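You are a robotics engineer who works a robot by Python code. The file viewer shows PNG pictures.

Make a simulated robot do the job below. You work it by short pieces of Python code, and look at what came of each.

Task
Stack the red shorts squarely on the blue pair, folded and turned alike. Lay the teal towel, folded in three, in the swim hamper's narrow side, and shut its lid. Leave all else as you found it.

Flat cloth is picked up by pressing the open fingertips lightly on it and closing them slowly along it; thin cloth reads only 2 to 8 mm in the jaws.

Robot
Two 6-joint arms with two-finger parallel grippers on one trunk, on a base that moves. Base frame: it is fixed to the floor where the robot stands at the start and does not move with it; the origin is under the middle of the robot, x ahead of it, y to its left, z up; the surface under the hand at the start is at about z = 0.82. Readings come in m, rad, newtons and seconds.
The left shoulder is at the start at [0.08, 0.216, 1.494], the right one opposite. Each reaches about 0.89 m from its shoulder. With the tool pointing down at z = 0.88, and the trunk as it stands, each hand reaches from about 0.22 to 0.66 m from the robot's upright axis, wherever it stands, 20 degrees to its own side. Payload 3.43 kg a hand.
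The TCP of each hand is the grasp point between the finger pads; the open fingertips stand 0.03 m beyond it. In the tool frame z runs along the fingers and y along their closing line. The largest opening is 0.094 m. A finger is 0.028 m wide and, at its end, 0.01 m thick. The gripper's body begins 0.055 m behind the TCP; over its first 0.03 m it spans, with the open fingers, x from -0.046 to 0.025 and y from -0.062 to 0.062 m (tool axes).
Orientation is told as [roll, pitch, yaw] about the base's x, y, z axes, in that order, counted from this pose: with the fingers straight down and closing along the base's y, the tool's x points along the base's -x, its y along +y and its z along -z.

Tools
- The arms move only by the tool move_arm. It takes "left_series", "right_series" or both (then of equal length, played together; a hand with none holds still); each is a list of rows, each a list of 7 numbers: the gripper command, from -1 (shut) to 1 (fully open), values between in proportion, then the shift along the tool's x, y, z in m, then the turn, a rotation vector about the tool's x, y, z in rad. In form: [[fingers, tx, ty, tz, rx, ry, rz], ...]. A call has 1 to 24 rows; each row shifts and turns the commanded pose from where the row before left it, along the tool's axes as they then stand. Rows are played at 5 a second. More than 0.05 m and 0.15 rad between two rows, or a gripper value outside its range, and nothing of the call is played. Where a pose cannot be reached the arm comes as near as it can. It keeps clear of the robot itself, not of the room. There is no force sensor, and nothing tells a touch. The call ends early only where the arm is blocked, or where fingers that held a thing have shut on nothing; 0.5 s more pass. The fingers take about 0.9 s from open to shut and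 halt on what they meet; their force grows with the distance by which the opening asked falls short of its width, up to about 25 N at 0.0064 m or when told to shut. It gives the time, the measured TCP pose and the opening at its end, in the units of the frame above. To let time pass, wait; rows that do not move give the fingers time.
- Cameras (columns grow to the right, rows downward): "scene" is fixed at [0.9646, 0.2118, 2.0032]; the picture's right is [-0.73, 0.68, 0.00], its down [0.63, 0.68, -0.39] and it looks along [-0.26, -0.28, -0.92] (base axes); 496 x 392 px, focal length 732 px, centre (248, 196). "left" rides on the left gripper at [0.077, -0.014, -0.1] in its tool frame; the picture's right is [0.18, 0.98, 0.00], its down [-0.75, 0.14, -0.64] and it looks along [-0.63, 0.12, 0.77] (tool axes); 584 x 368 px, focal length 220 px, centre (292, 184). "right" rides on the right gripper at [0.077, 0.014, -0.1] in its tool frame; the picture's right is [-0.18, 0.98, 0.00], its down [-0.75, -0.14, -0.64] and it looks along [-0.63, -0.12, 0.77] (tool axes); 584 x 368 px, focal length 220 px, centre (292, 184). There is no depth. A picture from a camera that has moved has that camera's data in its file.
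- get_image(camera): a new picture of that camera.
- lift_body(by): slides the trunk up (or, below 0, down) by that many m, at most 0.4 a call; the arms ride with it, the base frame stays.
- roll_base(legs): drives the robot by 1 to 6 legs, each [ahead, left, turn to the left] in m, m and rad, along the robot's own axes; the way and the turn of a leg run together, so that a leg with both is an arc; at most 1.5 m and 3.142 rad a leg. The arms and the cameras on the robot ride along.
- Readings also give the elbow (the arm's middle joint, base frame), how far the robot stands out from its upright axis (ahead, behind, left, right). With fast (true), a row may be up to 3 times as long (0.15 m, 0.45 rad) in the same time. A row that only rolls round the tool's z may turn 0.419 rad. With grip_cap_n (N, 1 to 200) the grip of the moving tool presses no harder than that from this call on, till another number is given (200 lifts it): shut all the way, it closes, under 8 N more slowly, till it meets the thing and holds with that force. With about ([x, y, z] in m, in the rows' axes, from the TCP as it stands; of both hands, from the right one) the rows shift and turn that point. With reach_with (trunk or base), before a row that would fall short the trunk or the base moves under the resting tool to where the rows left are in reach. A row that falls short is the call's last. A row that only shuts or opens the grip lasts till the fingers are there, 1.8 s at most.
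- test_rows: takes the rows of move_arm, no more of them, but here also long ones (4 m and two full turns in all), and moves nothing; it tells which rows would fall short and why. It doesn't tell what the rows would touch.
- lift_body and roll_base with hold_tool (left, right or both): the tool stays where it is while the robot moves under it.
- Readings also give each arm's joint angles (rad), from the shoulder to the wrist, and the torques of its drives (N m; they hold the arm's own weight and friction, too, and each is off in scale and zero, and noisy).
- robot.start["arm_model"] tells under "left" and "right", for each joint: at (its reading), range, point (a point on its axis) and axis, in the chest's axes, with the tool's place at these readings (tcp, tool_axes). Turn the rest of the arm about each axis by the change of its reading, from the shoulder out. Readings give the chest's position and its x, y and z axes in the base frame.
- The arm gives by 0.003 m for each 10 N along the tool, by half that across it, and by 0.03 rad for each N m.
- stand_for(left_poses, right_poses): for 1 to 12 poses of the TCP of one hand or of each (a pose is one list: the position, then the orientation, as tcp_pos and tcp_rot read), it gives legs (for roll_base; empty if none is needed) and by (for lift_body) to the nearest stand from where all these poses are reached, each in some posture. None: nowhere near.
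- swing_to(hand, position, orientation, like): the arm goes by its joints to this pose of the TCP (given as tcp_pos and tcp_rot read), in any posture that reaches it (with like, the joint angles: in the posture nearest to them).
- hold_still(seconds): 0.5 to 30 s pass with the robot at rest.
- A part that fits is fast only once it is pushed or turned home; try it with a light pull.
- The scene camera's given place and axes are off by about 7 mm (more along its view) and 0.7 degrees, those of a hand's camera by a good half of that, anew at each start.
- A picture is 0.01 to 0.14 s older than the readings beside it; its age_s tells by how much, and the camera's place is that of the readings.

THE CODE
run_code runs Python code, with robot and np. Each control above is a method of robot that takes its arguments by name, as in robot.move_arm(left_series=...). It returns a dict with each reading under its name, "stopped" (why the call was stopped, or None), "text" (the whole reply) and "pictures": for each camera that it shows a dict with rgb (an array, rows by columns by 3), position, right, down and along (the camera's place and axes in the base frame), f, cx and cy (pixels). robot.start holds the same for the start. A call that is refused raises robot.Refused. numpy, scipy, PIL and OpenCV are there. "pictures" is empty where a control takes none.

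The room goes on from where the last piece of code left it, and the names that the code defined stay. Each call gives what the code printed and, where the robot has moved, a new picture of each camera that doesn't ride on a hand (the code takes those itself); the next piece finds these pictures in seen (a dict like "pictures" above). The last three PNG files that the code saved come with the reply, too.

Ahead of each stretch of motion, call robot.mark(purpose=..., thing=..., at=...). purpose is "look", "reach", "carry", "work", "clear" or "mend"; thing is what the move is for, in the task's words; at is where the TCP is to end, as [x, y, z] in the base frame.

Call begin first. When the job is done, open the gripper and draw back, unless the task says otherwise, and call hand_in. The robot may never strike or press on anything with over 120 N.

Request:
begin()

```text
The code runs in /workdir/runs/start0.
time: 0.0
left_tcp_pos: [0.5983, 0.2384, 1.0636]
left_tcp_rot: [0.0, 0.0, 0.0]
left_finger_gap: 0.0941
left_joint angles: [0.044, 0.504, 0.0, 1.417, 0.0, -1.922, -0.044]
left_joint torques: [0.28, 18.81, -0.54, 6.96, 0.11, -0.33, -0.23]
left_elbow: [0.287, 0.225, 1.195]
right_tcp_pos: [0.4548, -0.1975, 1.0238]
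right_tcp_rot: [0.0, 0.0, 0.0]
right_finger_gap: 0.0941
right_joint angles: [-0.049, 0.089, 0.0, 1.892, 0.0, -1.981, 0.049]
right_joint torques: [-1.02, 10.75, -0.09, 7.28, 0.08, -0.1, 0.18]
right_elbow: [0.149, -0.212, 1.136]
trunk travel left (down, up): [-0.825, 0.015]
robot x, y, heading: [-0.0012, -0.0029, 0.003]
stands out: [0.64, 0.33, 0.3, 0.3]
chest position: [0.0004, 0.0, 1.4938]
chest axes: [[1.0, 0.0, -0.0002], [0.0, 1.0, 0.0], [0.0002, 0.0, 1.0]]
at 0 s; pictures: scene
```

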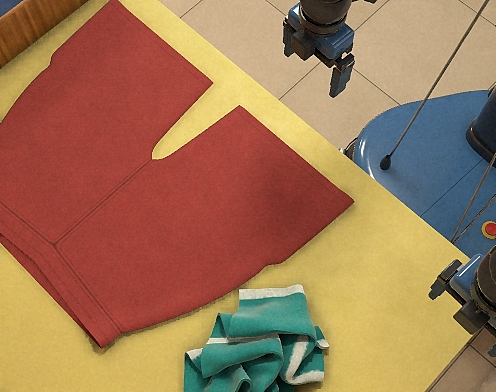

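```python
from PIL import Image
import json
print(robot.start.keys())
print({k:v for k,v in robot.start.items() if k not in('pictures','text')})
P={}
for c in ['scene','left','right']:
    r=robot.get_image(camera=c)
    p=r['pictures'][c]
    P[c]=p
    print(c,{k:v for k,v in p.items() if k!='rgb'})
    im=Image.fromarray(p['rgb']); im=im.resize((im.width*2,im.height*2),Image.LANCZOS); im.save(f'{c}.png')
print(r['text'])
```

```text
dict_keys(['stopped', 'text', 'time', 'left_tcp_pos', 'left_tcp_rot', 'left_finger_gap', 'left_joint angles', 'left_joint torques', 'left_elbow', 'right_tcp_pos', 'right_tcp_rot', 'right_finger_gap', 'right_joint angles', 'right_joint torques', 'right_elbow', 'trunk travel left (down, up)', 'robot x, y, heading', 'stands out', 'chest position', 'chest axes', 'pictures', 'arm_model'])
{'stopped': None, 'time': 0.0, 'left_tcp_pos': [0.5983, 0.2384, 1.0636], 'left_tcp_rot': [0.0, 0.0, 0.0], 'left_finger_gap': 0.0941, 'left_joint angles': [0.044, 0.504, 0.0, 1.417, 0.0, -1.922, -0.044], 'left_joint torques': [0.28, 18.81, -0.54, 6.96, 0.11, -0.33, -0.23], 'left_elbow': [0.287, 0.225, 1.195], 'right_tcp_pos': [0.4548, -0.1975, 1.0238], 'right_tcp_rot': [0.0, 0.0, 0.0], 'right_finger_gap': 0.0941, 'right_joint angles': [-0.049, 0.089, 0.0, 1.892, 0.0, -1.981, 0.049], 'right_joint torques': [-1.02, 10.75, -0.09, 7.28, 0.08, -0.1, 0.18], 'right_elbow': [0.149, -0.212, 1.136], 'trunk travel left (down, up)': [-0.825, 0.015], 'robot x, y, heading': [-0.0012, -0.0029, 0.003], 'stands out': [0.64, 0.33, 0.3, 0.3], 'chest position': [0.0004, 0.0, 1.4938], 'chest axes': [[1.0, 0.0, -0.0002], [0.0, 1.0, 0.0], [0.0002, 0.0, 1.0]], 'arm_model': {'left': {'at': [0.04381, 0.50457, 0.0, 1.41686, 0.0, -1.92161, -0.04346], 'range': [[-1.8675, 1.8675], [-1.15192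, 2.16421], [0.0, 0.0], [0.03491, 2.56563], [-2.86234, 2.86234], [-2.00713, 2.00713], [-3.00197, 3.00197]], 'point': [[0.0796, 0.2156, 0.1021], [0.0796, 0.2156, 0.0002], [0.1322, 0.2179, -0.0949], [0.2871, 0.2247, -0.2991], [0.3952, 0.2295, -0.2989], [0.5978, 0.2384, -0.2247], [0.5978, 0.2384, -0.2947]], 'axis': [[-0.0002, 0.0, 1.0], [0.0438, -0.999, 0.0], [0.0, 0.0, 0.0], [0.0438, -0.999, 0.0], [-0.9382, -0.0412, -0.3438], [0.0438, -0.999, 0.0], [-0.0001, 0.0, 1.0]], 'slides': [False, False, False, False, False, False, False], 'tcp': [0.5978, 0.2384, -0.4297], 'tool_axes': [[-1.0, -0.0004, -0.0001], [-0.0004, 1.0, 0.0], [0.0001, 0.0, -1.0]]}, 'right': {'at': [-0.04852, 0.08919, 0.0, 1.89229, 0.0, -1.98165, 0.04852], 'range': [[-1.8675, 1.8675], [-1.15192, 2.16421], [0.0, 0.0], [0.03491, 2.56563], [-2.86234, 2.86234], [-2.00713, 2.00713], [-3.00197, 3.00197]], 'point': [[0.0796, -0.2156, 0.1021], [0.0796, -0.2156, 0.0002], [0.0893, -0.2152, -0.1081], [0.1488, -0.2123, -0.3575], [0.2566, -0.2071, -0.3508], [0.4543, -0.1975, -0.2646], [0.4543, -0.1975, -0.3346]], 'axis': [[0.0002, 0.0, -1.0], [0.0485, -0.9988, 0.0], [0.0, 0.0, 0.0], [0.0485, -0.9988, 0.0], [0.9157, 0.0444, 0.3994], [0.0484, -0.9988, 0.0001], [0.0, -0.0001, -1.0]], 'slides': [False, False, False, False, False, False, False], 'tcp': [0.4543, -0.1975, -0.4696], 'tool_axes': [[-1.0, 0.0001, 0.0], [0.0001, 1.0, -0.0001], [0.0, -0.0001, -1.0]]}}}
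scene {'position': array([0.9646, 0.2118, 2.0032]), 'right': array([-0.7323,  0.681 ,  0.    ]), 'down': array([ 0.6283,  0.6756, -0.3858]), 'along': array([-0.2627, -0.2825, -0.9226]), 'f': 731.5, 'cx': 248.0, 'cy': 196.0, 'age_s': 0.029}
left {'position': array([0.5212, 0.224 , 1.162 ]), 'right': array([-1.840e-01,  9.829e-01, -2.000e-04]), 'down': array([0.754 , 0.1413, 0.6415]), 'along': array([ 0.6306,  0.1179, -0.7672]), 'f': 220.2, 'cx': 292.0, 'cy': 184.0, 'age_s': 0.025}
right {'position': array([ 0.3773, -0.1823,  1.1227]), 'right': array([ 1.849e-01,  9.828e-01, -2.000e-04]), 'down': array([ 0.7541, -0.1417,  0.6414]), 'along': array([ 0.6303, -0.1187, -0.7673]), 'f': 220.2, 'cx': 292.0, 'cy': 184.0, 'age_s': 0.031}
taken
at 0 s; pictures: scene.png, left.png, right.png
```

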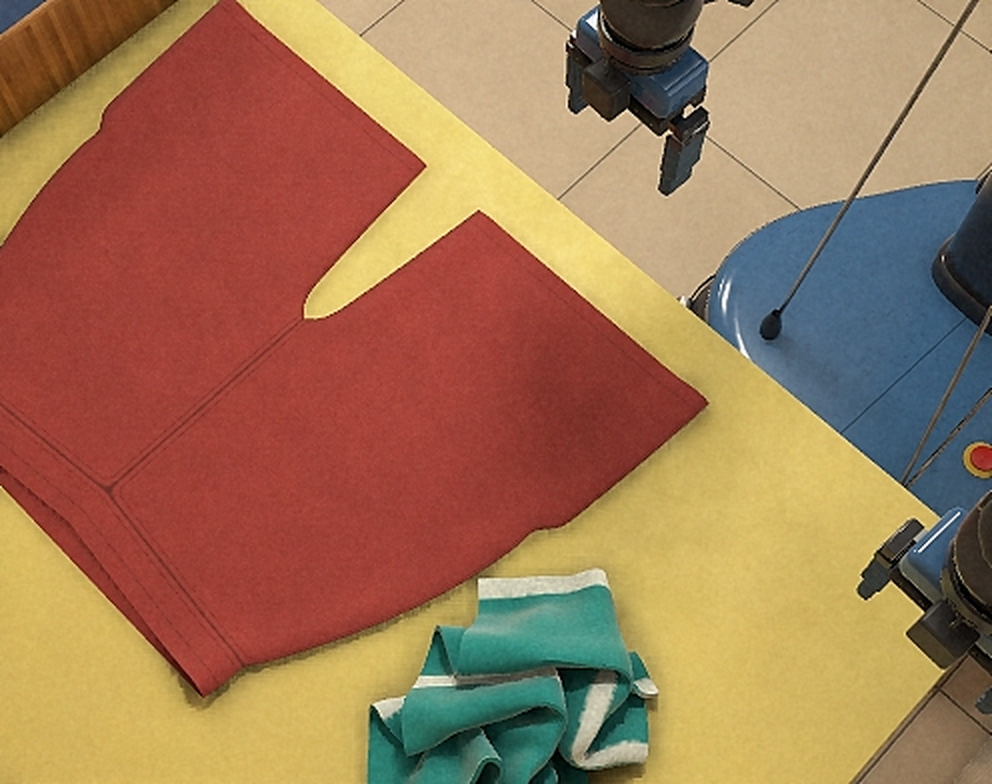

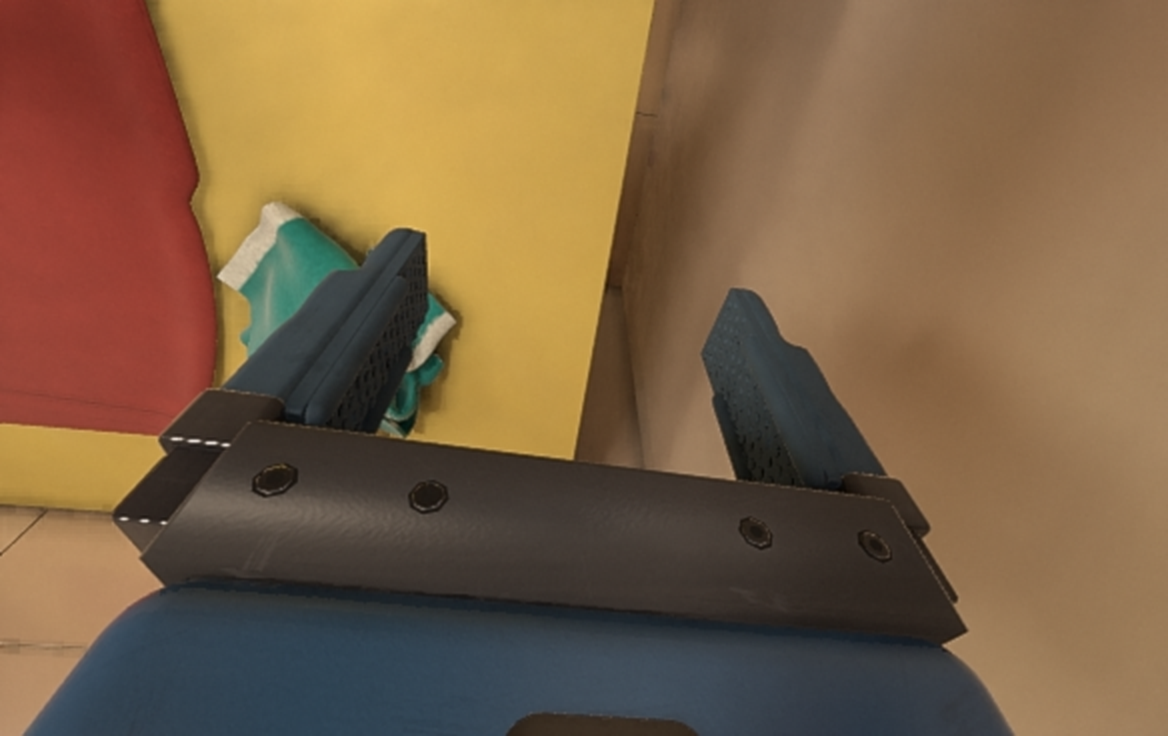

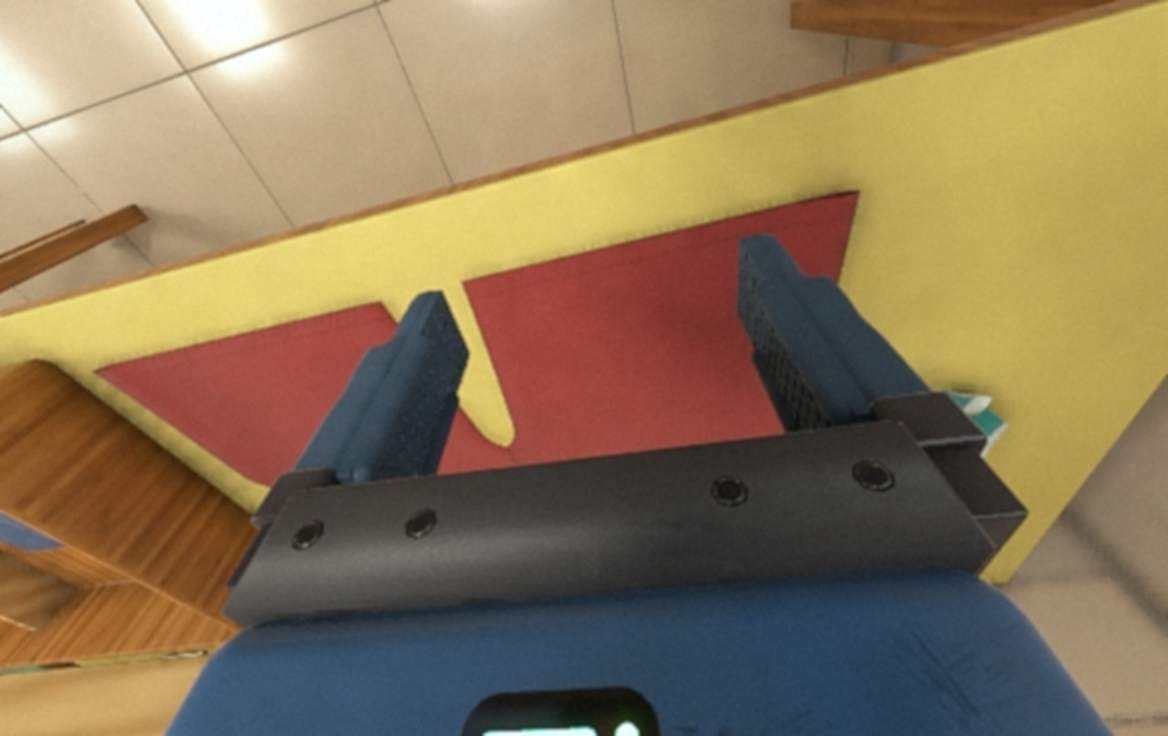

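```python
import cv2
from PIL import ImageDraw
from scipy.spatial.transform import Rotation as Rot
def ray(p,u,v):
    d=np.array(p['along'])+np.array(p['right'])*(u-p['cx'])/p['f']+np.array(p['down'])*(v-p['cy'])/p['f']
    return d/np.linalg.norm(d)
def unp(p,u,v,z=0.82):
    d=ray(p,u,v); o=np.array(p['position']); return o+d*(z-o[2])/d[2]
def proj(p,X):
    X=np.asarray(X,float)-np.array(p['position'])
    w=X@np.array(p['along'])
    return np.stack([p['cx']+p['f']*(X@np.array(p['right']))/w, p['cy']+p['f']*(X@np.array(p['down']))/w],-1),w
def ortho(p,xr,yr,z=0.82,s=1000,grid=0.1,fn=None):
    # up = +x, left = +y
    H=int((xr[1]-xr[0])*s);W=int((yr[1]-yr[0])*s)
    xs=xr[1]-(np.arange(H)+.5)/s; ys=yr[1]-(np.arange(W)+.5)/s
    X=np.stack(list(np.meshgrid(xs,ys,indexing='ij'))+[np.full((H,W),z)],-1)
    uv,w=proj(p,X)
    uv[w<0.01]=-10
    im=cv2.remap(p['rgb'],(uv[...,0]-.5).astype(np.float32),(uv[...,1]-.5).astype(np.float32),cv2.INTER_CUBIC)
    if fn:
        I=Image.fromarray(im);d=ImageDraw.Draw(I,'RGBA')
        if grid:
            for x in np.arange(np.ceil(xr[0]/grid)*grid,xr[1],grid):
                r=(xr[1]-x)*s; d.line([(0,r),(W,r)],fill=(255,255,255,70)); d.text((2,r+1),f'{x:.2f}',fill=(255,255,255,255))
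            for y in np.arange(np.ceil(yr[0]/grid)*grid,yr[1],grid):
                c=(yr[1]-y)*s; d.line([(c,0),(c,H)],fill=(255,255,255,70)); d.text((c+2,2),f'{y:.2f}',fill=(255,255,255,255))
        I.save(fn)
    return im
ortho(P['scene'],(0.2,1.2),(-0.9,0.45),fn='o1.png',s=800)
ortho(P['right'],(0.2,1.2),(-1.3,0.45),fn='o2.png',s=700)
ortho(P['left'],(0.2,1.2),(-0.5,0.8),fn='o3.png',s=700)
```

```text
at 0 s; pictures: o1.png, o2.png, o3.png
```

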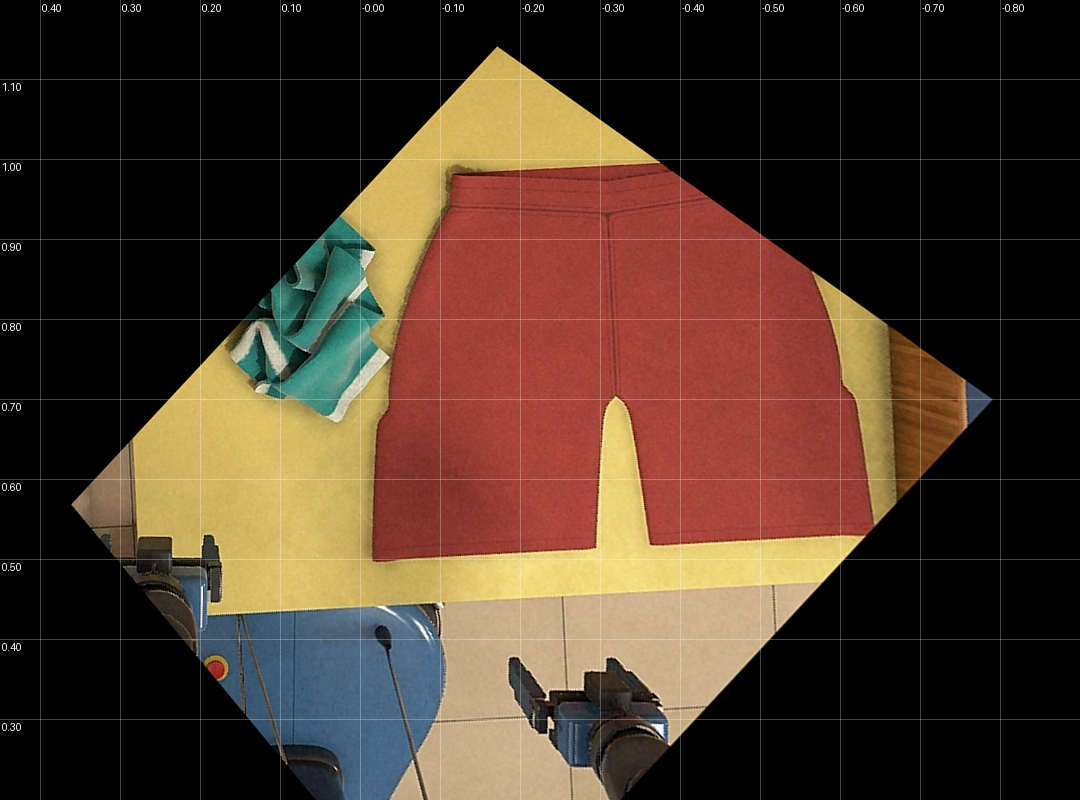

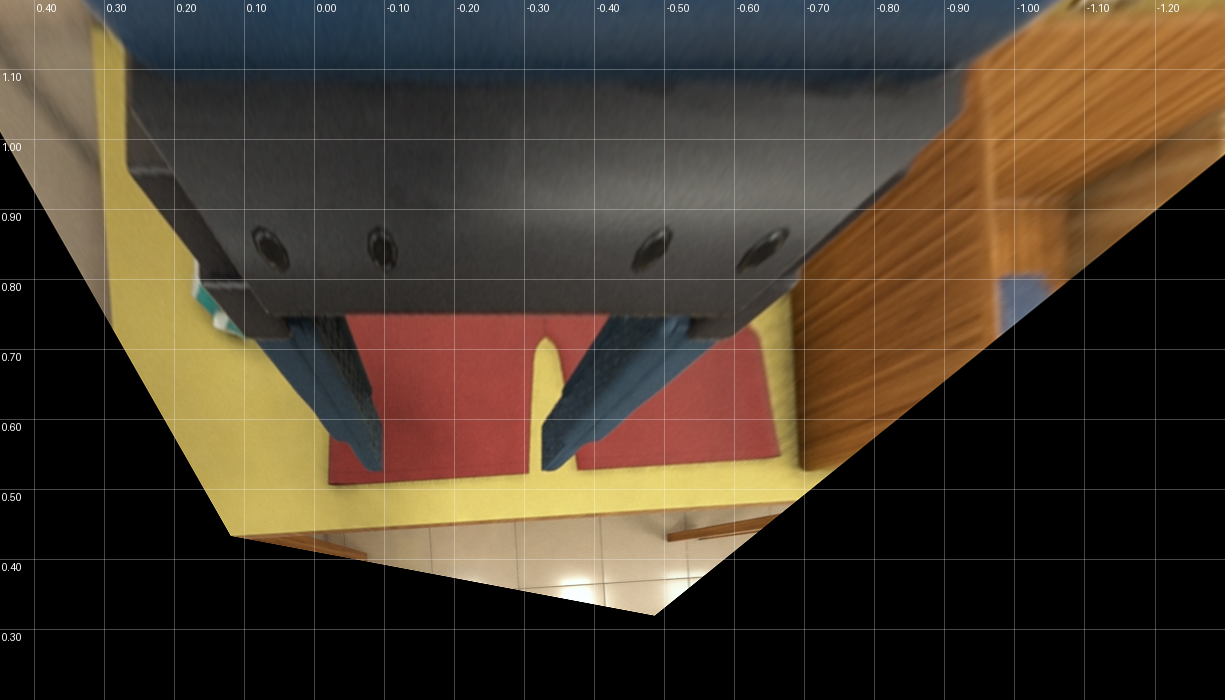

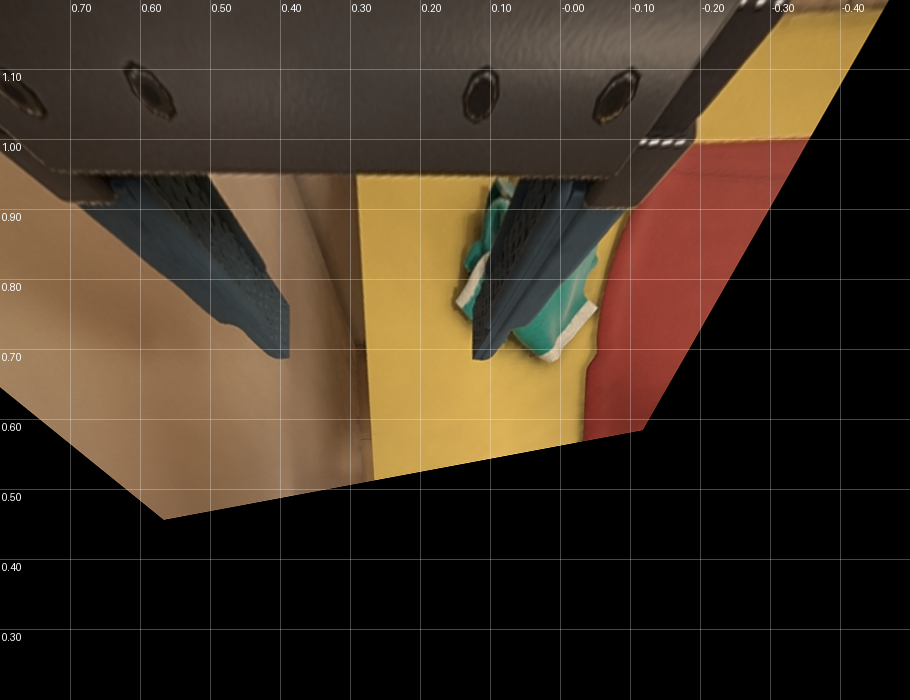

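```python
R0=np.diag([-1.,1,-1])
def RM(rpy): return Rot.from_euler('xyz',rpy).as_matrix()@R0
def RPY(R): return Rot.from_matrix(R@R0.T).as_euler('xyz')
def ori(yaw=0,pitch=0,roll=0): return RM(np.radians([roll,pitch,yaw]))
S=dict(robot.start)
def upd(r):
    global S
    for k,v in r.items():
        if k not in('pictures',): S[k]=v
    return r
def pose(h): return np.array(S[h+'_tcp_pos'],float),RM(S[h+'_tcp_rot'])
def show():
    for h in('left','right'):
        print(h,np.round(S[h+'_tcp_pos'],4),np.round(np.degrees(S[h+'_tcp_rot']),1),'gap',S[h+'_finger_gap'],'q',np.round(S[h+'_joint angles'],2),'elb',S[h+'_elbow'])
    print('t',S['time'],'base',S['robot x, y, heading'],'chest',S['chest position'],'stopped',S['stopped'])
def snap(c,fn=None,sc=2,rot=True):
    r=robot.get_image(camera=c); p=r['pictures'][c]
    if fn:
        im=Image.fromarray(p['rgb']); im=im.resize((int(im.width*sc),int(im.height*sc)),Image.LANCZOS)
        if rot and c!='scene': im=im.rotate(180)
        im.save(fn)
    return p
def rows_from(p0,Rm0,path):
    rows=[];p,R=p0,Rm0
    for (q,Q,g) in path:
        t=R.T@(q-p); w=Rot.from_matrix(R.T@Q).as_rotvec()
        rows.append([float(g),*map(float,t),*map(float,w)]); p,R=q,Q
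    return rows
for uv in [(335,0),(325,57),(307,143),(312,145),(322,230)]:
    print(uv,unp(P['left'],*uv,z=0))
p,R=pose('right')
for tp,o in [((0.5,-0.5,1.25),ori(-60,-25)),((0.5,-0.45,1.3),ori(-55,-35)),((0.55,-0.5,1.2),ori(-55,-20))]:
    r=robot.test_rows(right_series=rows_from(p,R,[(np.array(tp),o,1)]))
    print(r['text'])
```

```text
(335, 0) [0.48965851 0.39497888 0.        ]
(325, 57) [0.69302179 0.41171048 0.        ]
(307, 143) [1.14721277 0.4317806  0.        ]
(312, 145) [1.15487314 0.4642894  0.        ]
(322, 230) [1.92144017 0.74025709 0.        ]
right hand would fall short: row 1 (row 1: joint 5 at its end (1 is at the shoulder); short by 0.334 m and 0.977 rad; no clear posture reaches the last pose from here; it does with the base 0.0 m ahead and 0.1 to the left; it does with the tool turned by [-0.07, -0.244, 0.07] rad about the base axes; with reach_with the robot looks for a place from which the rows are in reach)
right hand would fall short: row 1 (row 1: joint 5 at its end (1 is at the shoulder); short by 0.331 m and 0.977 rad; no clear posture reaches the last pose from here; it does with the base -0.071 m ahead and 0.071 to the left; it does with the tool turned by [-0.07, -0.227, 0.105] rad about the base axes; with reach_with the robot looks for a place from which the rows are in reach)
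right hand would fall short: row 1 (row 1: joint 5 at its end (1 is at the shoulder); short by 0.284 m and 0.803 rad; another posture of the arm reaches the last pose; with reach_with the robot looks for a place from which the rows are in reach)
at 0 s; pictures: scene
```

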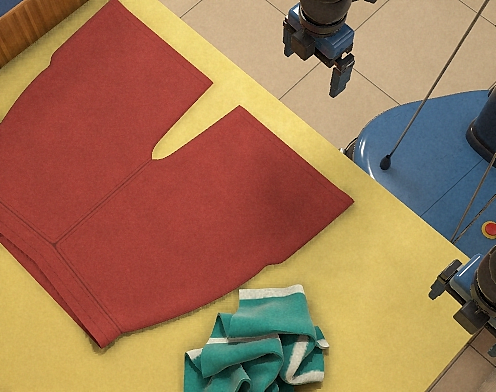

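```python
AM=robot.start['arm_model']
JI=[0,1,3,4,5,6]
def rodr(a,t):
    K=np.array([[0,-a[2],a[1]],[a[2],0,-a[0]],[-a[1],a[0],0]]); return np.eye(3)+np.sin(t)*K+(1-np.cos(t))*K@K
_M={}
for h in('left','right'):
    m=AM[h]; ax=np.array(m['axis'],float); n=np.linalg.norm(ax,axis=1); n[n==0]=1
    U,_,Vt=np.linalg.svd(np.array(m['tool_axes']).T)
    _M[h]=dict(at=np.array(m['at']),ax=ax/n[:,None],pt=np.array(m['point']),tcp=np.array(m['tcp']),R=U@Vt,rng=np.array(m['range']))
def fk_c(h,q,jac=False):
    m=_M[h]; R=np.eye(3); t=np.zeros(3); A=[];Pn=[]
    for i in JI:
        A.append(R@m['ax'][i]); Pn.append(R@m['pt'][i]+t)
        Ri=rodr(m['ax'][i],q[i]-m['at'][i]); t=t+R@(m['pt'][i]-Ri@m['pt'][i]); R=R@Ri
    p=R@m['tcp']+t; Rt=R@m['R']
    if jac:
        J=np.array([np.r_[np.cross(a,p-o),a] for a,o in zip(A,Pn)]).T
        return p,Rt,J,Pn
    return p,Rt
def chest(): 
    U,_,Vt=np.linalg.svd(np.array(S['chest axes']).T)
    return np.array(S['chest position']),U@Vt
def mkchest(x,y,hd,z): return np.array([x,y,z]),Rot.from_euler('z',hd).as_matrix()
def fk(h,q,ch=None):
    c,C=ch or chest(); p,R=fk_c(h,q); return c+C@p,C@R
def ik(h,p,R,q0,ch=None,it=60):
    c,C=ch or chest(); pc=C.T@(np.asarray(p)-c); Rc=C.T@R; q=np.array(q0,float); rng=_M[h]['rng']
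    for k in range(it):
        pp,RR,J,_=fk_c(h,q,True)
        e=np.r_[pc-pp,0.3*Rot.from_matrix(Rc@RR.T).as_rotvec()]
        if np.linalg.norm(e)<1e-5: break
        J=J.copy();J[3:]*=0.3
        dq=J.T@np.linalg.solve(J@J.T+1e-5*np.eye(6),e)
        mx=np.abs(dq).max()
        if mx>0.3: dq*=0.3/mx
        q[JI]+=dq; q=np.clip(q,rng[:,0],rng[:,1])
    pp,RR=fk_c(h,q)
    err=np.linalg.norm(pc-pp)+0.3*np.linalg.norm(Rot.from_matrix(Rc@RR.T).as_rotvec())
    mar=np.min(np.minimum(q-rng[:,0],rng[:,1]-q)[JI])
    return q,err,mar
def Q(h): return np.array(S[h+'_joint angles'],float)
print(fk('right',Q('right')))
for tp,o in [((0.5,-0.5,1.25),ori(-60,-25)),((0.5,-0.5,1.25),ori(-60,-45)),((0.55,-0.5,1.2),ori(-55,-30)),((0.55,-0.55,1.25),ori(-50,-35)),((0.55,-0.6,1.3),ori(-50,-40)),((0.6,-0.6,1.2),ori(-50,-20))]:
    q,e,m=ik('right',tp,o,Q('right'));print(tp,np.round(q,2),round(e,4),round(m,2))
```

```text
(array([ 0.45460874, -0.19731965,  1.02394917]), array([[-9.99999995e-01,  9.99329052e-05, -3.01578407e-05],
       [ 9.99356744e-05,  9.99999991e-01, -9.18341202e-05],
       [ 3.01486631e-05, -9.18371336e-05, -9.99999995e-01]]))
(0.5, -0.5, 1.25) [ 0.51  0.53  0.    1.99 -0.26 -2.01  0.36] 0.0597 0.0
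(0.5, -0.5, 1.25) [ 0.43  0.35  0.    2.14 -0.43 -1.78  0.37] 0.0 0.23
(0.55, -0.5, 1.2) [ 0.45  0.48  0.    1.84 -0.25 -1.84  0.38] 0.0 0.17
(0.55, -0.55, 1.25) [ 0.55  0.56  0.    1.85 -0.19 -1.82  0.22] 0.0 0.19
(0.55, -0.6, 1.3) [ 0.63  0.66  0.    1.81 -0.16 -1.79  0.15] 0.0 0.22
(0.6, -0.6, 1.2) [ 0.61  0.8   0.    1.3  -0.09 -1.75  0.23] 0.0 0.25
at 0 s; pictures: none, as the robot has not moved
```

```python
from scipy.interpolate import PchipInterpolator
from scipy.spatial.transform import Slerp
GRIP={'left':1.0,'right':1.0}
CMD={}
def cur(h):
    return CMD.get(h) or pose(h)
def path(h,wps,v=0.04,w=0.12,n=None,start=None,ease=True):
    """wps: list of (pos,R or None,grip or None); smooth path through them"""
    p0,Rr=(start or cur(h))[:2]; g0=start[2] if start and len(start)>2 else GRIP[h]
    ps=[np.array(p0,float)];Rs=[Rr];gs=[g0]
    for wp in wps:
        ps.append(np.array(wp[0],float) if wp[0] is not None else ps[-1]); Rs.append(wp[1] if len(wp)>1 and wp[1] is not None else Rs[-1]); gs.append(wp[2] if len(wp)>2 and wp[2] is not None else gs[-1])
    d=[max(np.linalg.norm(ps[i+1]-ps[i])/v,np.linalg.norm(Rot.from_matrix(Rs[i].T@Rs[i+1]).as_rotvec())/w,1e-3) for i in range(len(ps)-1)]
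    T=np.r_[0,np.cumsum(d)]
    fp=PchipInterpolator(T,np.array(ps)) if len(ps)>2 else (lambda t: ps[0]+(ps[1]-ps[0])*t/T[-1])
    sl=Slerp(T,Rot.from_matrix(np.array(Rs)))
    N=n or max(1,int(np.ceil(T[-1]+(1 if ease else 0))))
    while True:
        wts=np.ones(N)
        if ease and N>=3: wts[0]=0.55;wts[-1]=0.45
        ts=np.clip(np.cumsum(wts)/wts.sum()*T[-1],0,T[-1])
        out=[(np.array(fp(t)),sl(t).as_matrix(),float(np.interp(t,T,gs))) for t in ts]
        rr=np.array(rows_from(p0,Rr,out))
        if np.linalg.norm(rr[:,1:4],axis=1).max()<0.0495 and np.linalg.norm(rr[:,4:],axis=1).max()<0.148: return out
        if n: raise Exception('n too small')
        N+=1
def check(h,pth,ch=None,q0=None,verbose=True):
    q=Q(h) if q0 is None else q0; worst=(9,0); bad=[];qs=[]
    for i,(p,R,g) in enumerate(pth):
        q1,e,m=ik(h,p,R,q,ch)
        if e>0.001: bad.append((i,round(e,3)))
        if np.abs(q1-q).max()>0.5: bad.append((i,'jump',round(np.abs(q1-q).max(),2)))
        q=q1;qs.append(q)
        if m<worst[0]: worst=(round(m,2),i)
    if verbose: print(h,'n',len(pth),'min margin',worst,'bad',bad,'qend',np.round(q,2))
    return not bad,q
def play(left=None,right=None,**kw):
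    L={'left':left,'right':right}; L={h:list(v) for h,v in L.items() if v}
    n=max(len(v) for v in L.values())
    for h in L: L[h]+= [L[h][-1]]*(n-len(L[h]))
    nch=int(np.ceil(n/24)); sz=int(np.ceil(n/nch)); 
    for i in range(0,n,sz):
        a={h+'_series':rows_from(*cur(h)[:2],L[h][i:i+sz]) for h in L}
        r=upd(robot.move_arm(**a,**kw))
        for h in L:
            e=L[h][min(i+sz,n)-1]; CMD[h]=(e[0],e[1]); GRIP[h]=e[2]
        if r['stopped']:
            print('STOPPED',r['stopped'],r['text'][:600]); 
            for h in L: CMD.pop(h,None)
            return r
    for h in L:
        p,R=pose(h); print(h,'err mm',np.round((p-CMD[h][0])*1000,1),'deg',np.round(np.degrees(Rot.from_matrix(R@CMD[h][1].T).as_rotvec()),1),'gap',S[h+'_finger_gap'])
    return r
def mark(purpose,thing,at): robot.mark(purpose=purpose,thing=thing,at=[float(x) for x in at])
tp=(0.55,-0.55,1.25)
pt=path('right',[(tp,ori(-50,-35),1)])
ok,_=check('right',pt)
if ok:
    mark('look','blue pair and swim hamper',tp)
    play(right=pt); show()
    L1=snap('right','r.png')
```

```text
right n 12 min margin (np.float64(0.01), 3) bad [] qend [ 0.55  0.56  0.    1.85 -0.19 -1.82  0.22]
right err mm [0.4 0.1 0.4] deg [ 0.1 -0.1 -0.2] gap 0.0941
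left [0.5986 0.2385 1.0632] [0. 0. 0.] gap 0.0941 q [ 0.04  0.5   0.    1.42  0.   -1.92 -0.04] elb [0.288, 0.225, 1.195]
right [ 0.5504 -0.5499  1.2504] [  0.1 -35.  -50.3] gap 0.0941 q [ 0.56  0.56  0.    1.85 -0.19 -1.82  0.22] elb [0.2709, -0.334, 1.207]
t 3.0 base [-0.0012, -0.0029, 0.003] chest [0.0004, 0.0002, 1.4938] stopped None
at 3 s; pictures: scene, r.png
```

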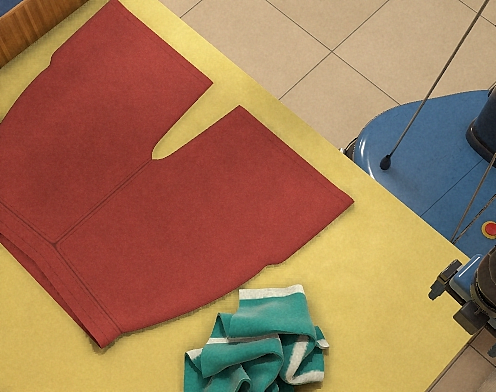

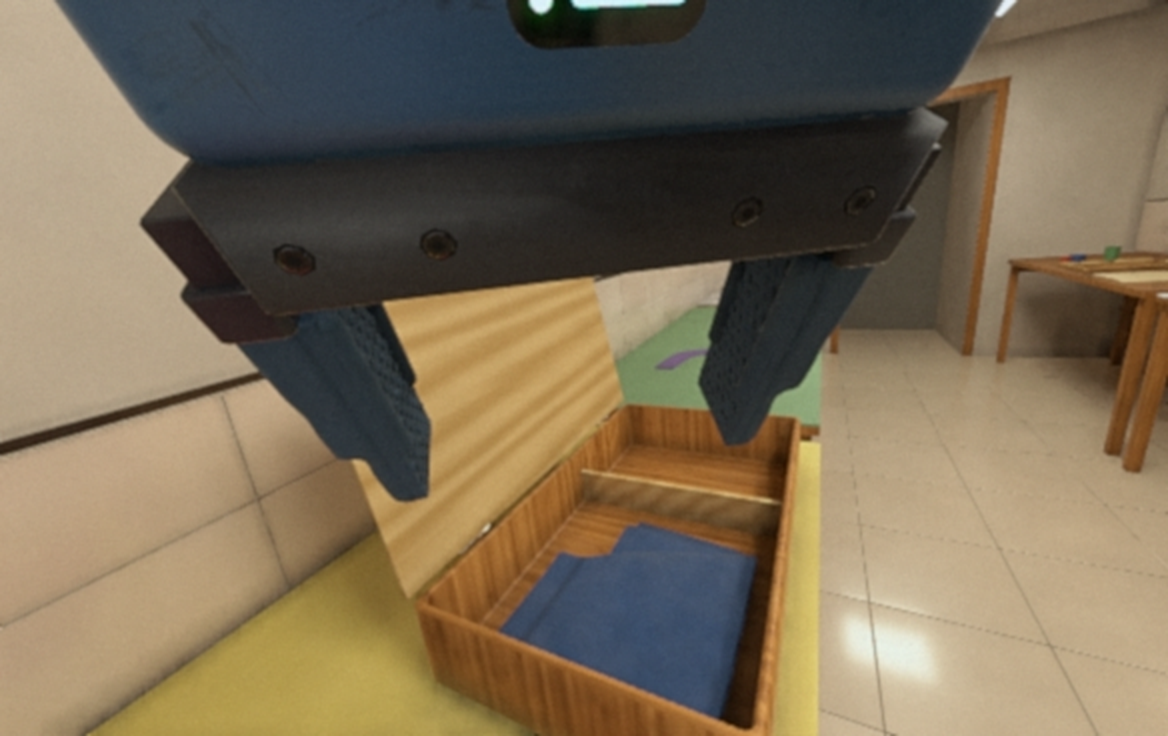

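```python
ortho(L1,(0.4,1.3),(-1.7,-0.55),z=0.93,fn='o1.png',s=900)
ortho(L1,(0.4,1.1),(-1.4,-0.6),z=0.84,fn='o2.png',s=1300)
im=Image.fromarray(L1['rgb']).rotate(180).crop((190,180,430,368)).resize((1200,940),Image.BICUBIC); im.save('c.png')
```

```text
at 3 s; pictures: o1.png, o2.png, c.png
```

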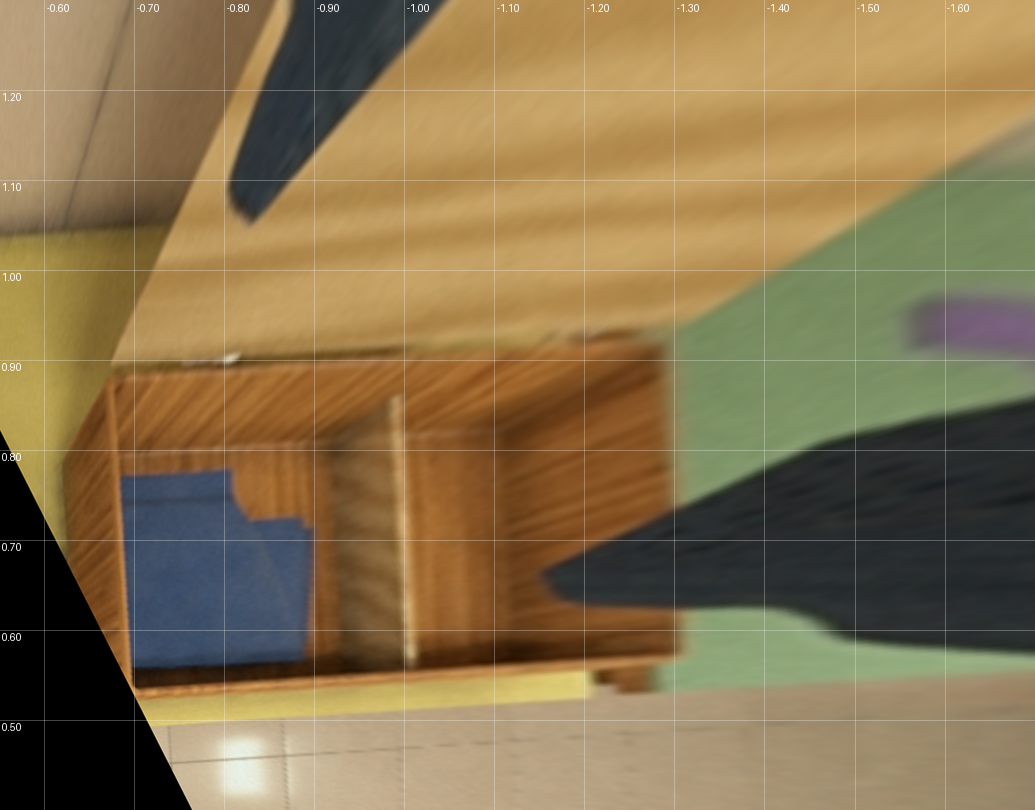

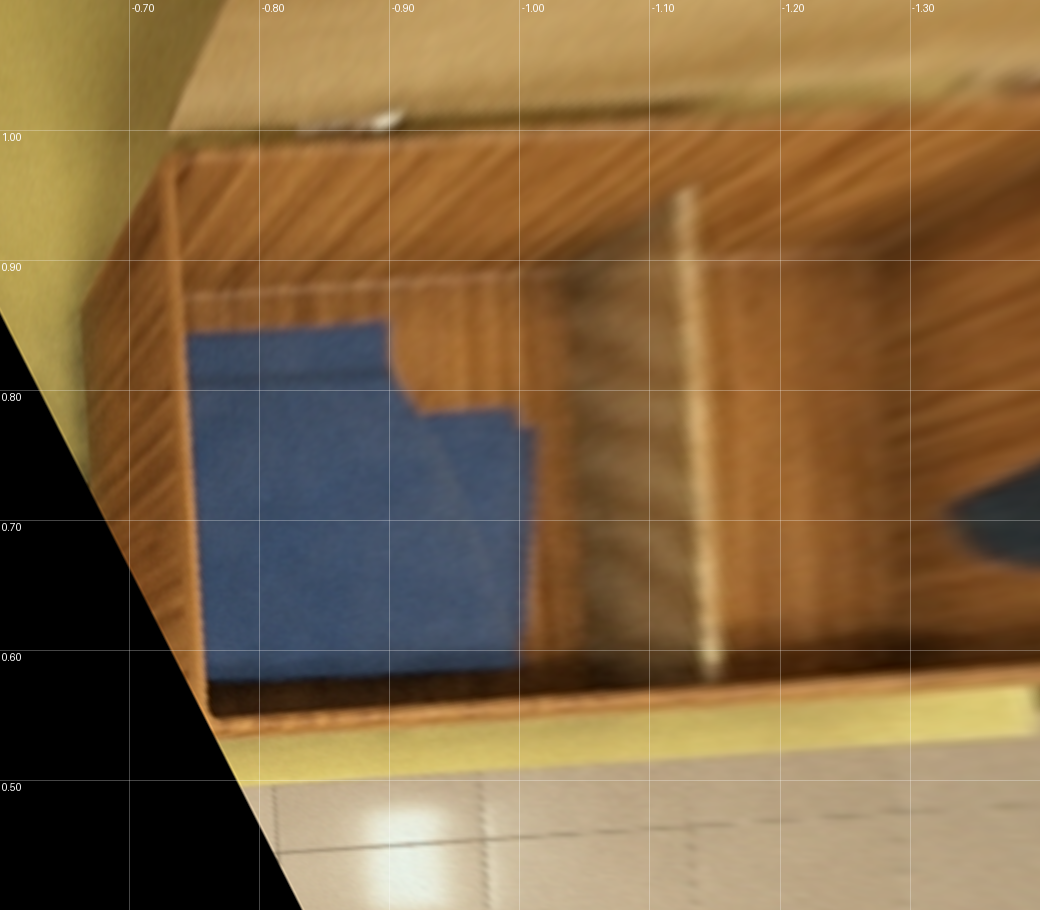

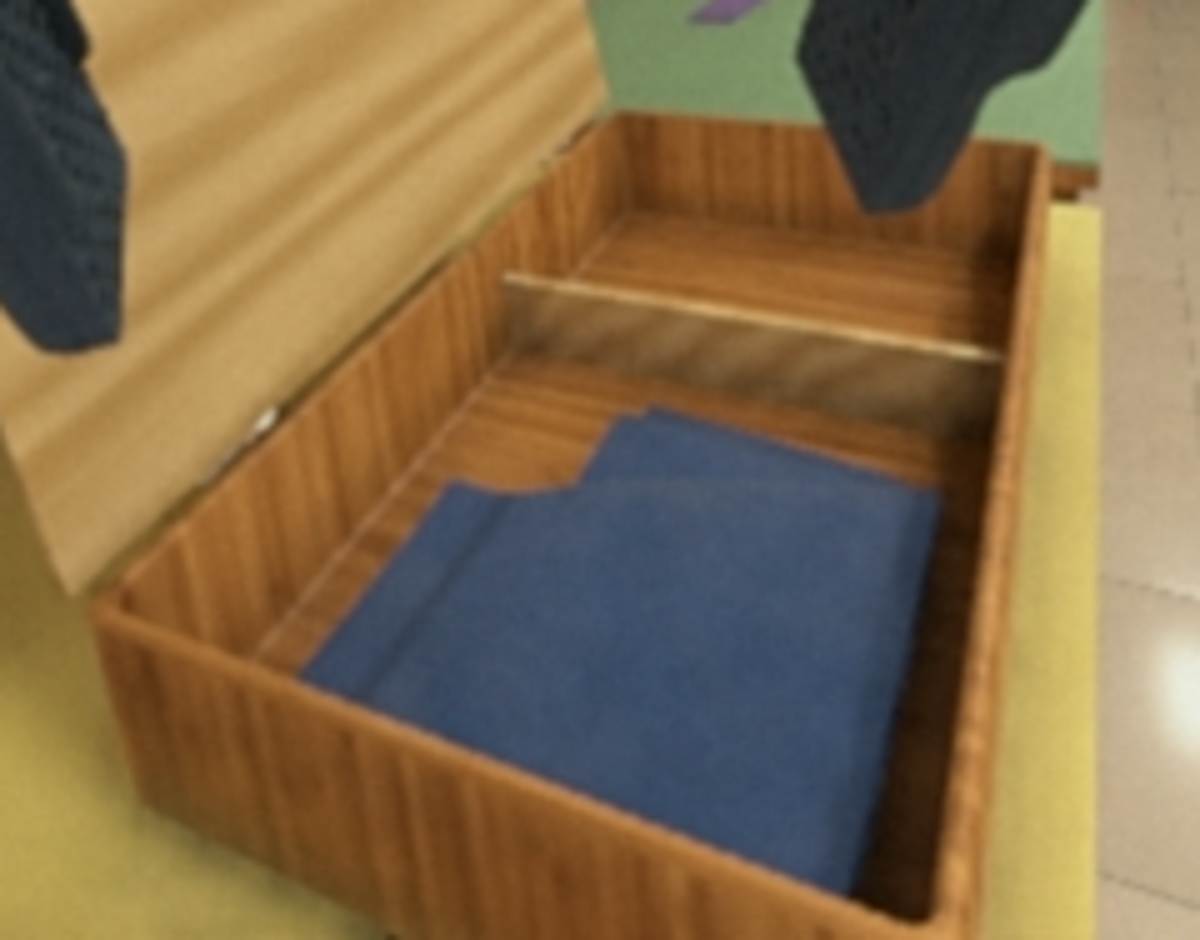

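```python
for uv in [(70,106),(397,8),(42,111)]:
    print(uv,unp(P['right'],*uv,z=0))
ortho(P['right'],(-0.1,1.3),(-1.9,0.6),z=0.0,fn='o1.png',s=450)
sc=snap('scene')
ortho(sc,(-0.4,0.7),(-0.7,0.5),z=0.25,fn='o2.png',s=800)
print(robot.stand_for(left_poses=[[0.97,-0.12,0.85,0,0,0],[0.98,-0.5,0.85,0,0,0]]))
```

```text
(70, 106) [ 0.57689642 -1.37844266  0.        ]
(397, 8) [0.47880879 0.22395671 0.        ]
(42, 111) [ 0.57254806 -1.54315223  0.        ]
{'stopped': None, 'text': 'legs: [[0.3, -0.375, 0.0], [0.0, 0.0, -1.047]]\nby: -0.2', 'legs': [[0.3, -0.375, 0.0], [0.0, 0.0, -1.047]], 'by': -0.2, 'pictures': {}}
at 3 s; pictures: scene, o1.png, o2.png
```

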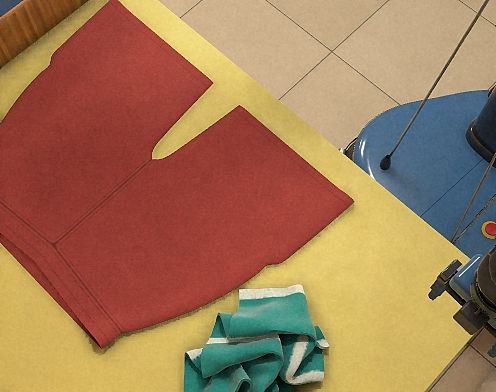

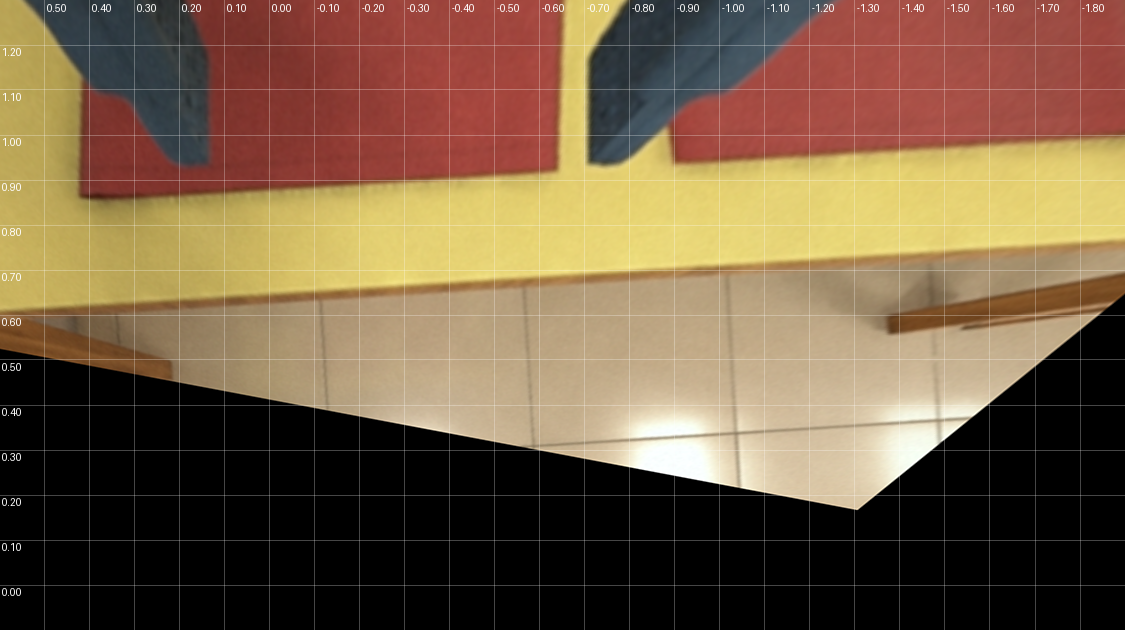

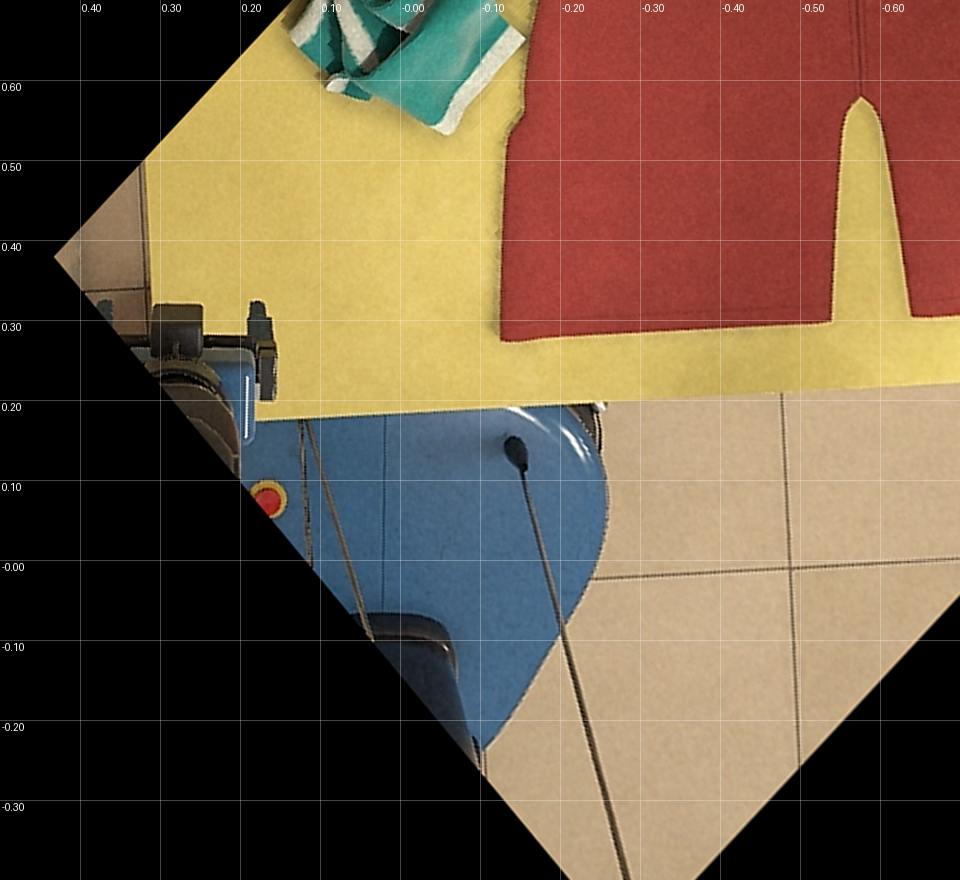

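```python
im=Image.fromarray(sc['rgb']).crop((330,0,496,300)).resize((166*4,1200),Image.BICUBIC); im.save('c.png')
for z in (0.25,0.5,0.8,1.0,1.2):
    print(z,np.round(unp(sc,385,160,z),3),np.round(unp(sc,488,0,z),3),np.round(unp(sc,452,240,z),3),np.round(unp(sc,496,155,z),3),np.round(unp(sc,496,190,z),3))
TH=np.radians(3.2); RT=Rot.from_euler('z',TH).as_matrix()
def T2B(u,v,z): return RT@np.array([u,v,z],float)
def B2T(p): return RT.T@np.array(p,float)
def oriT(yaw=0,pitch=0,roll=0):
    # yaw, then lean forward (pitch<0) about table v, then roll about table u
    return RT@Rot.from_euler('x',roll,degrees=True).as_matrix()@Rot.from_euler('y',pitch,degrees=True).as_matrix()@Rot.from_euler('z',yaw,degrees=True).as_matrix()@R0
for n,uv in dict(hemL=(354,201),hemLi=(240,105),hemRi=(213,83),hemR=(116,-2),crotch=(153,159),waistL=(102,348),wbL=(122,333),wbC=(55,245),edge1=(160,0),edge2=(468,257)).items():
    print(n,np.round(B2T(unp(sc,*uv,0.823)),3))
def segd(a,b,c,d):
    t=np.linspace(0,1,8)[:,None]; A=a+(b-a)*t; B=c+(d-c)*t
    return np.min(np.linalg.norm(A[:,None]-B[None],axis=2))
def links(h,q,ch):
    c,C=ch; p,R,J,Pn=fk_c(h,q,True); f=lambda x:c+C@x
    return [(f(Pn[1]),f(Pn[2]),0.06),(f(Pn[2]),f(Pn[4]),0.05),(f(Pn[4]),f(p-0.04*R[:,2]),0.06)]
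def armdist(ql,qr,ch):
    return min(segd(a,b,c,d)-r1-r2 for a,b,r1 in links('left',ql,ch) for c,d,r2 in links('right',qr,ch))
def seedq(h,p,R,ch):
    c,C=ch; pc=C.T@(p-0.205*R[:,2]-c); s=1 if h=='left' else -1
    az=np.arctan2(pc[1]-s*0.2156,pc[0]-0.08)
    Rc=C.T@R; yw=np.arctan2(-Rc[0,1],Rc[1,1])
    return np.array([s*az,0.6,0,1.3,0,-1.7,(yw-az+np.pi)%(2*np.pi)-np.pi])
print(seedq('right',*pose('right'),chest()),Q('right'))
```

```text
0.25 [ 0.129 -0.153  0.25 ] [-0.472 -0.302  0.25 ] [0.169 0.116 0.25 ] [-0.098  0.038  0.25 ] [-0.02   0.103  0.25 ]
0.5 [ 0.248 -0.101  0.5  ] [-0.267 -0.229  0.5  ] [0.283 0.129 0.5  ] [0.053 0.062 0.5  ] [0.121 0.118 0.5  ]
0.8 [ 0.391 -0.039  0.8  ] [-0.021 -0.141  0.8  ] [0.419 0.146 0.8  ] [0.235 0.092 0.8  ] [0.289 0.137 0.8  ]
1.0 [0.486 0.003 1.   ] [ 0.143 -0.082  1.   ] [0.509 0.157 1.   ] [0.356 0.112 1.   ] [0.401 0.149 1.   ]
1.2 [0.582 0.045 1.2  ] [ 0.306 -0.024  1.2  ] [0.6   0.168 1.2  ] [0.478 0.132 1.2  ] [0.514 0.162 1.2  ]
hemL [ 0.498 -0.045  0.823]
hemLi [ 0.498 -0.321  0.823]
hemRi [ 0.5   -0.39   0.823]
hemR [ 0.495 -0.665  0.823]
crotch [ 0.685 -0.356  0.823]
waistL [ 0.973 -0.17   0.823]
wbL [ 0.934 -0.165  0.823]
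wbC [ 0.912 -0.358  0.823]
edge1 [ 0.438 -0.599  0.823]
edge2 [0.442 0.161 0.823]
[ 0.55428738  0.6         0.          1.3         0.         -1.7
 -0.32256504] [ 0.555  0.562  0.     1.848 -0.187 -1.819  0.222]
at 3 s; pictures: c.png
```

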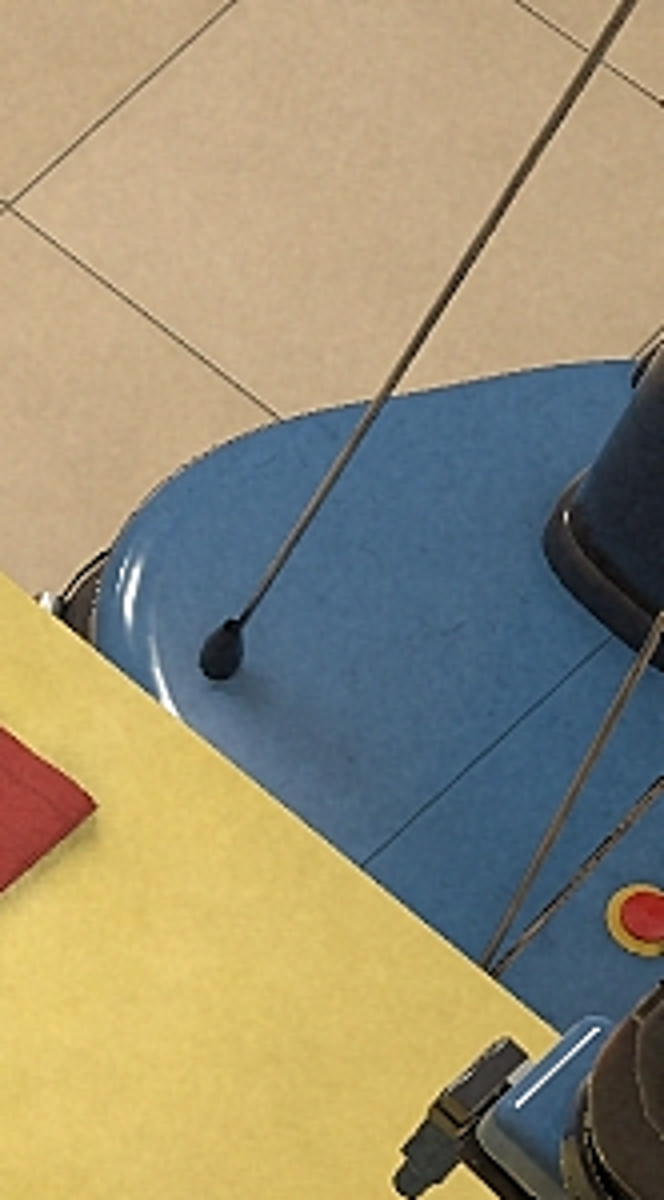

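```python
def seedq(h,p,R,ch):
    c,C=ch; pc=C.T@(p-0.205*R[:,2]-c); s=1 if h=='left' else -1
    az=np.arctan2(pc[1]-s*0.2156,pc[0]-0.08)
    Rc=C.T@R; yw=np.arctan2(-Rc[0,1],Rc[1,1])
    return np.array([s*az,0.6,0,1.3,0,-1.7,(s*(yw-az)+np.pi)%(2*np.pi)-np.pi])
def chT(u,v,hd,z): 
    p=T2B(u,v,z); return mkchest(p[0],p[1],TH+np.radians(hd),z)
def evalst(pl,pr,ch):
    ql=qr=None; mm=9; dm=9; ez=9
    for a,b in zip(pl,pr):
        ql,e,m=ik('left',a[0],a[1],seedq('left',a[0],a[1],ch) if ql is None else ql,ch,25)
        if e>1e-3: return None
        qr,e,m2=ik('right',b[0],b[1],seedq('right',b[0],b[1],ch) if qr is None else qr,ch,25)
        if e>1e-3: return None
        mm=min(mm,m,m2,ql[3]-0.25,qr[3]-0.25); dm=min(dm,armdist(ql,qr,ch))
        ez=min(ez,links('left',ql,ch)[0][1][2],links('right',qr,ch)[0][1][2])
    return round(mm,2),round(dm,3),round(ez,2)
import itertools,time
def foldposes(pf,pn,r1,r2):
    far=[(T2B(0.95,-0.175,0.85),oriT(0,pf,0)),(T2B(0.95,-0.356,0.97),oriT(0,pf,r1/2)),(T2B(0.95,-0.535,0.86),oriT(0,pf,r1))]
    near=[(T2B(0.525,-0.055,0.85),oriT(0,pn,0)),(T2B(0.525,-0.356,1.02),oriT(0,pn,r2/2)),(T2B(0.525,-0.655,0.86),oriT(0,pn,r2))]
    return far,near
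t0=time.time();res=[]
for pf in(-30,):
  far,near=foldposes(pf,0,25,0)
  for u,v,hd,z in itertools.product((0.2,0.26),np.arange(-0.7,-0.05,0.07),(-70,-55,-40,-25,25,40,55,70),(1.3,1.4)):
    ch=chT(u,v,hd,z)
    r=evalst(far,near,ch) if hd<0 else evalst(near,far,ch)
    if r: res.append((r,pf,u,round(v,2),hd,z))
print(time.time()-t0)
for r in sorted(res,key=lambda r:-min(r[0][0],r[0][1]*3))[:20]: print(r)
```

```text
5.422175407409668
at 3 s; pictures: none, as the robot has not moved
```

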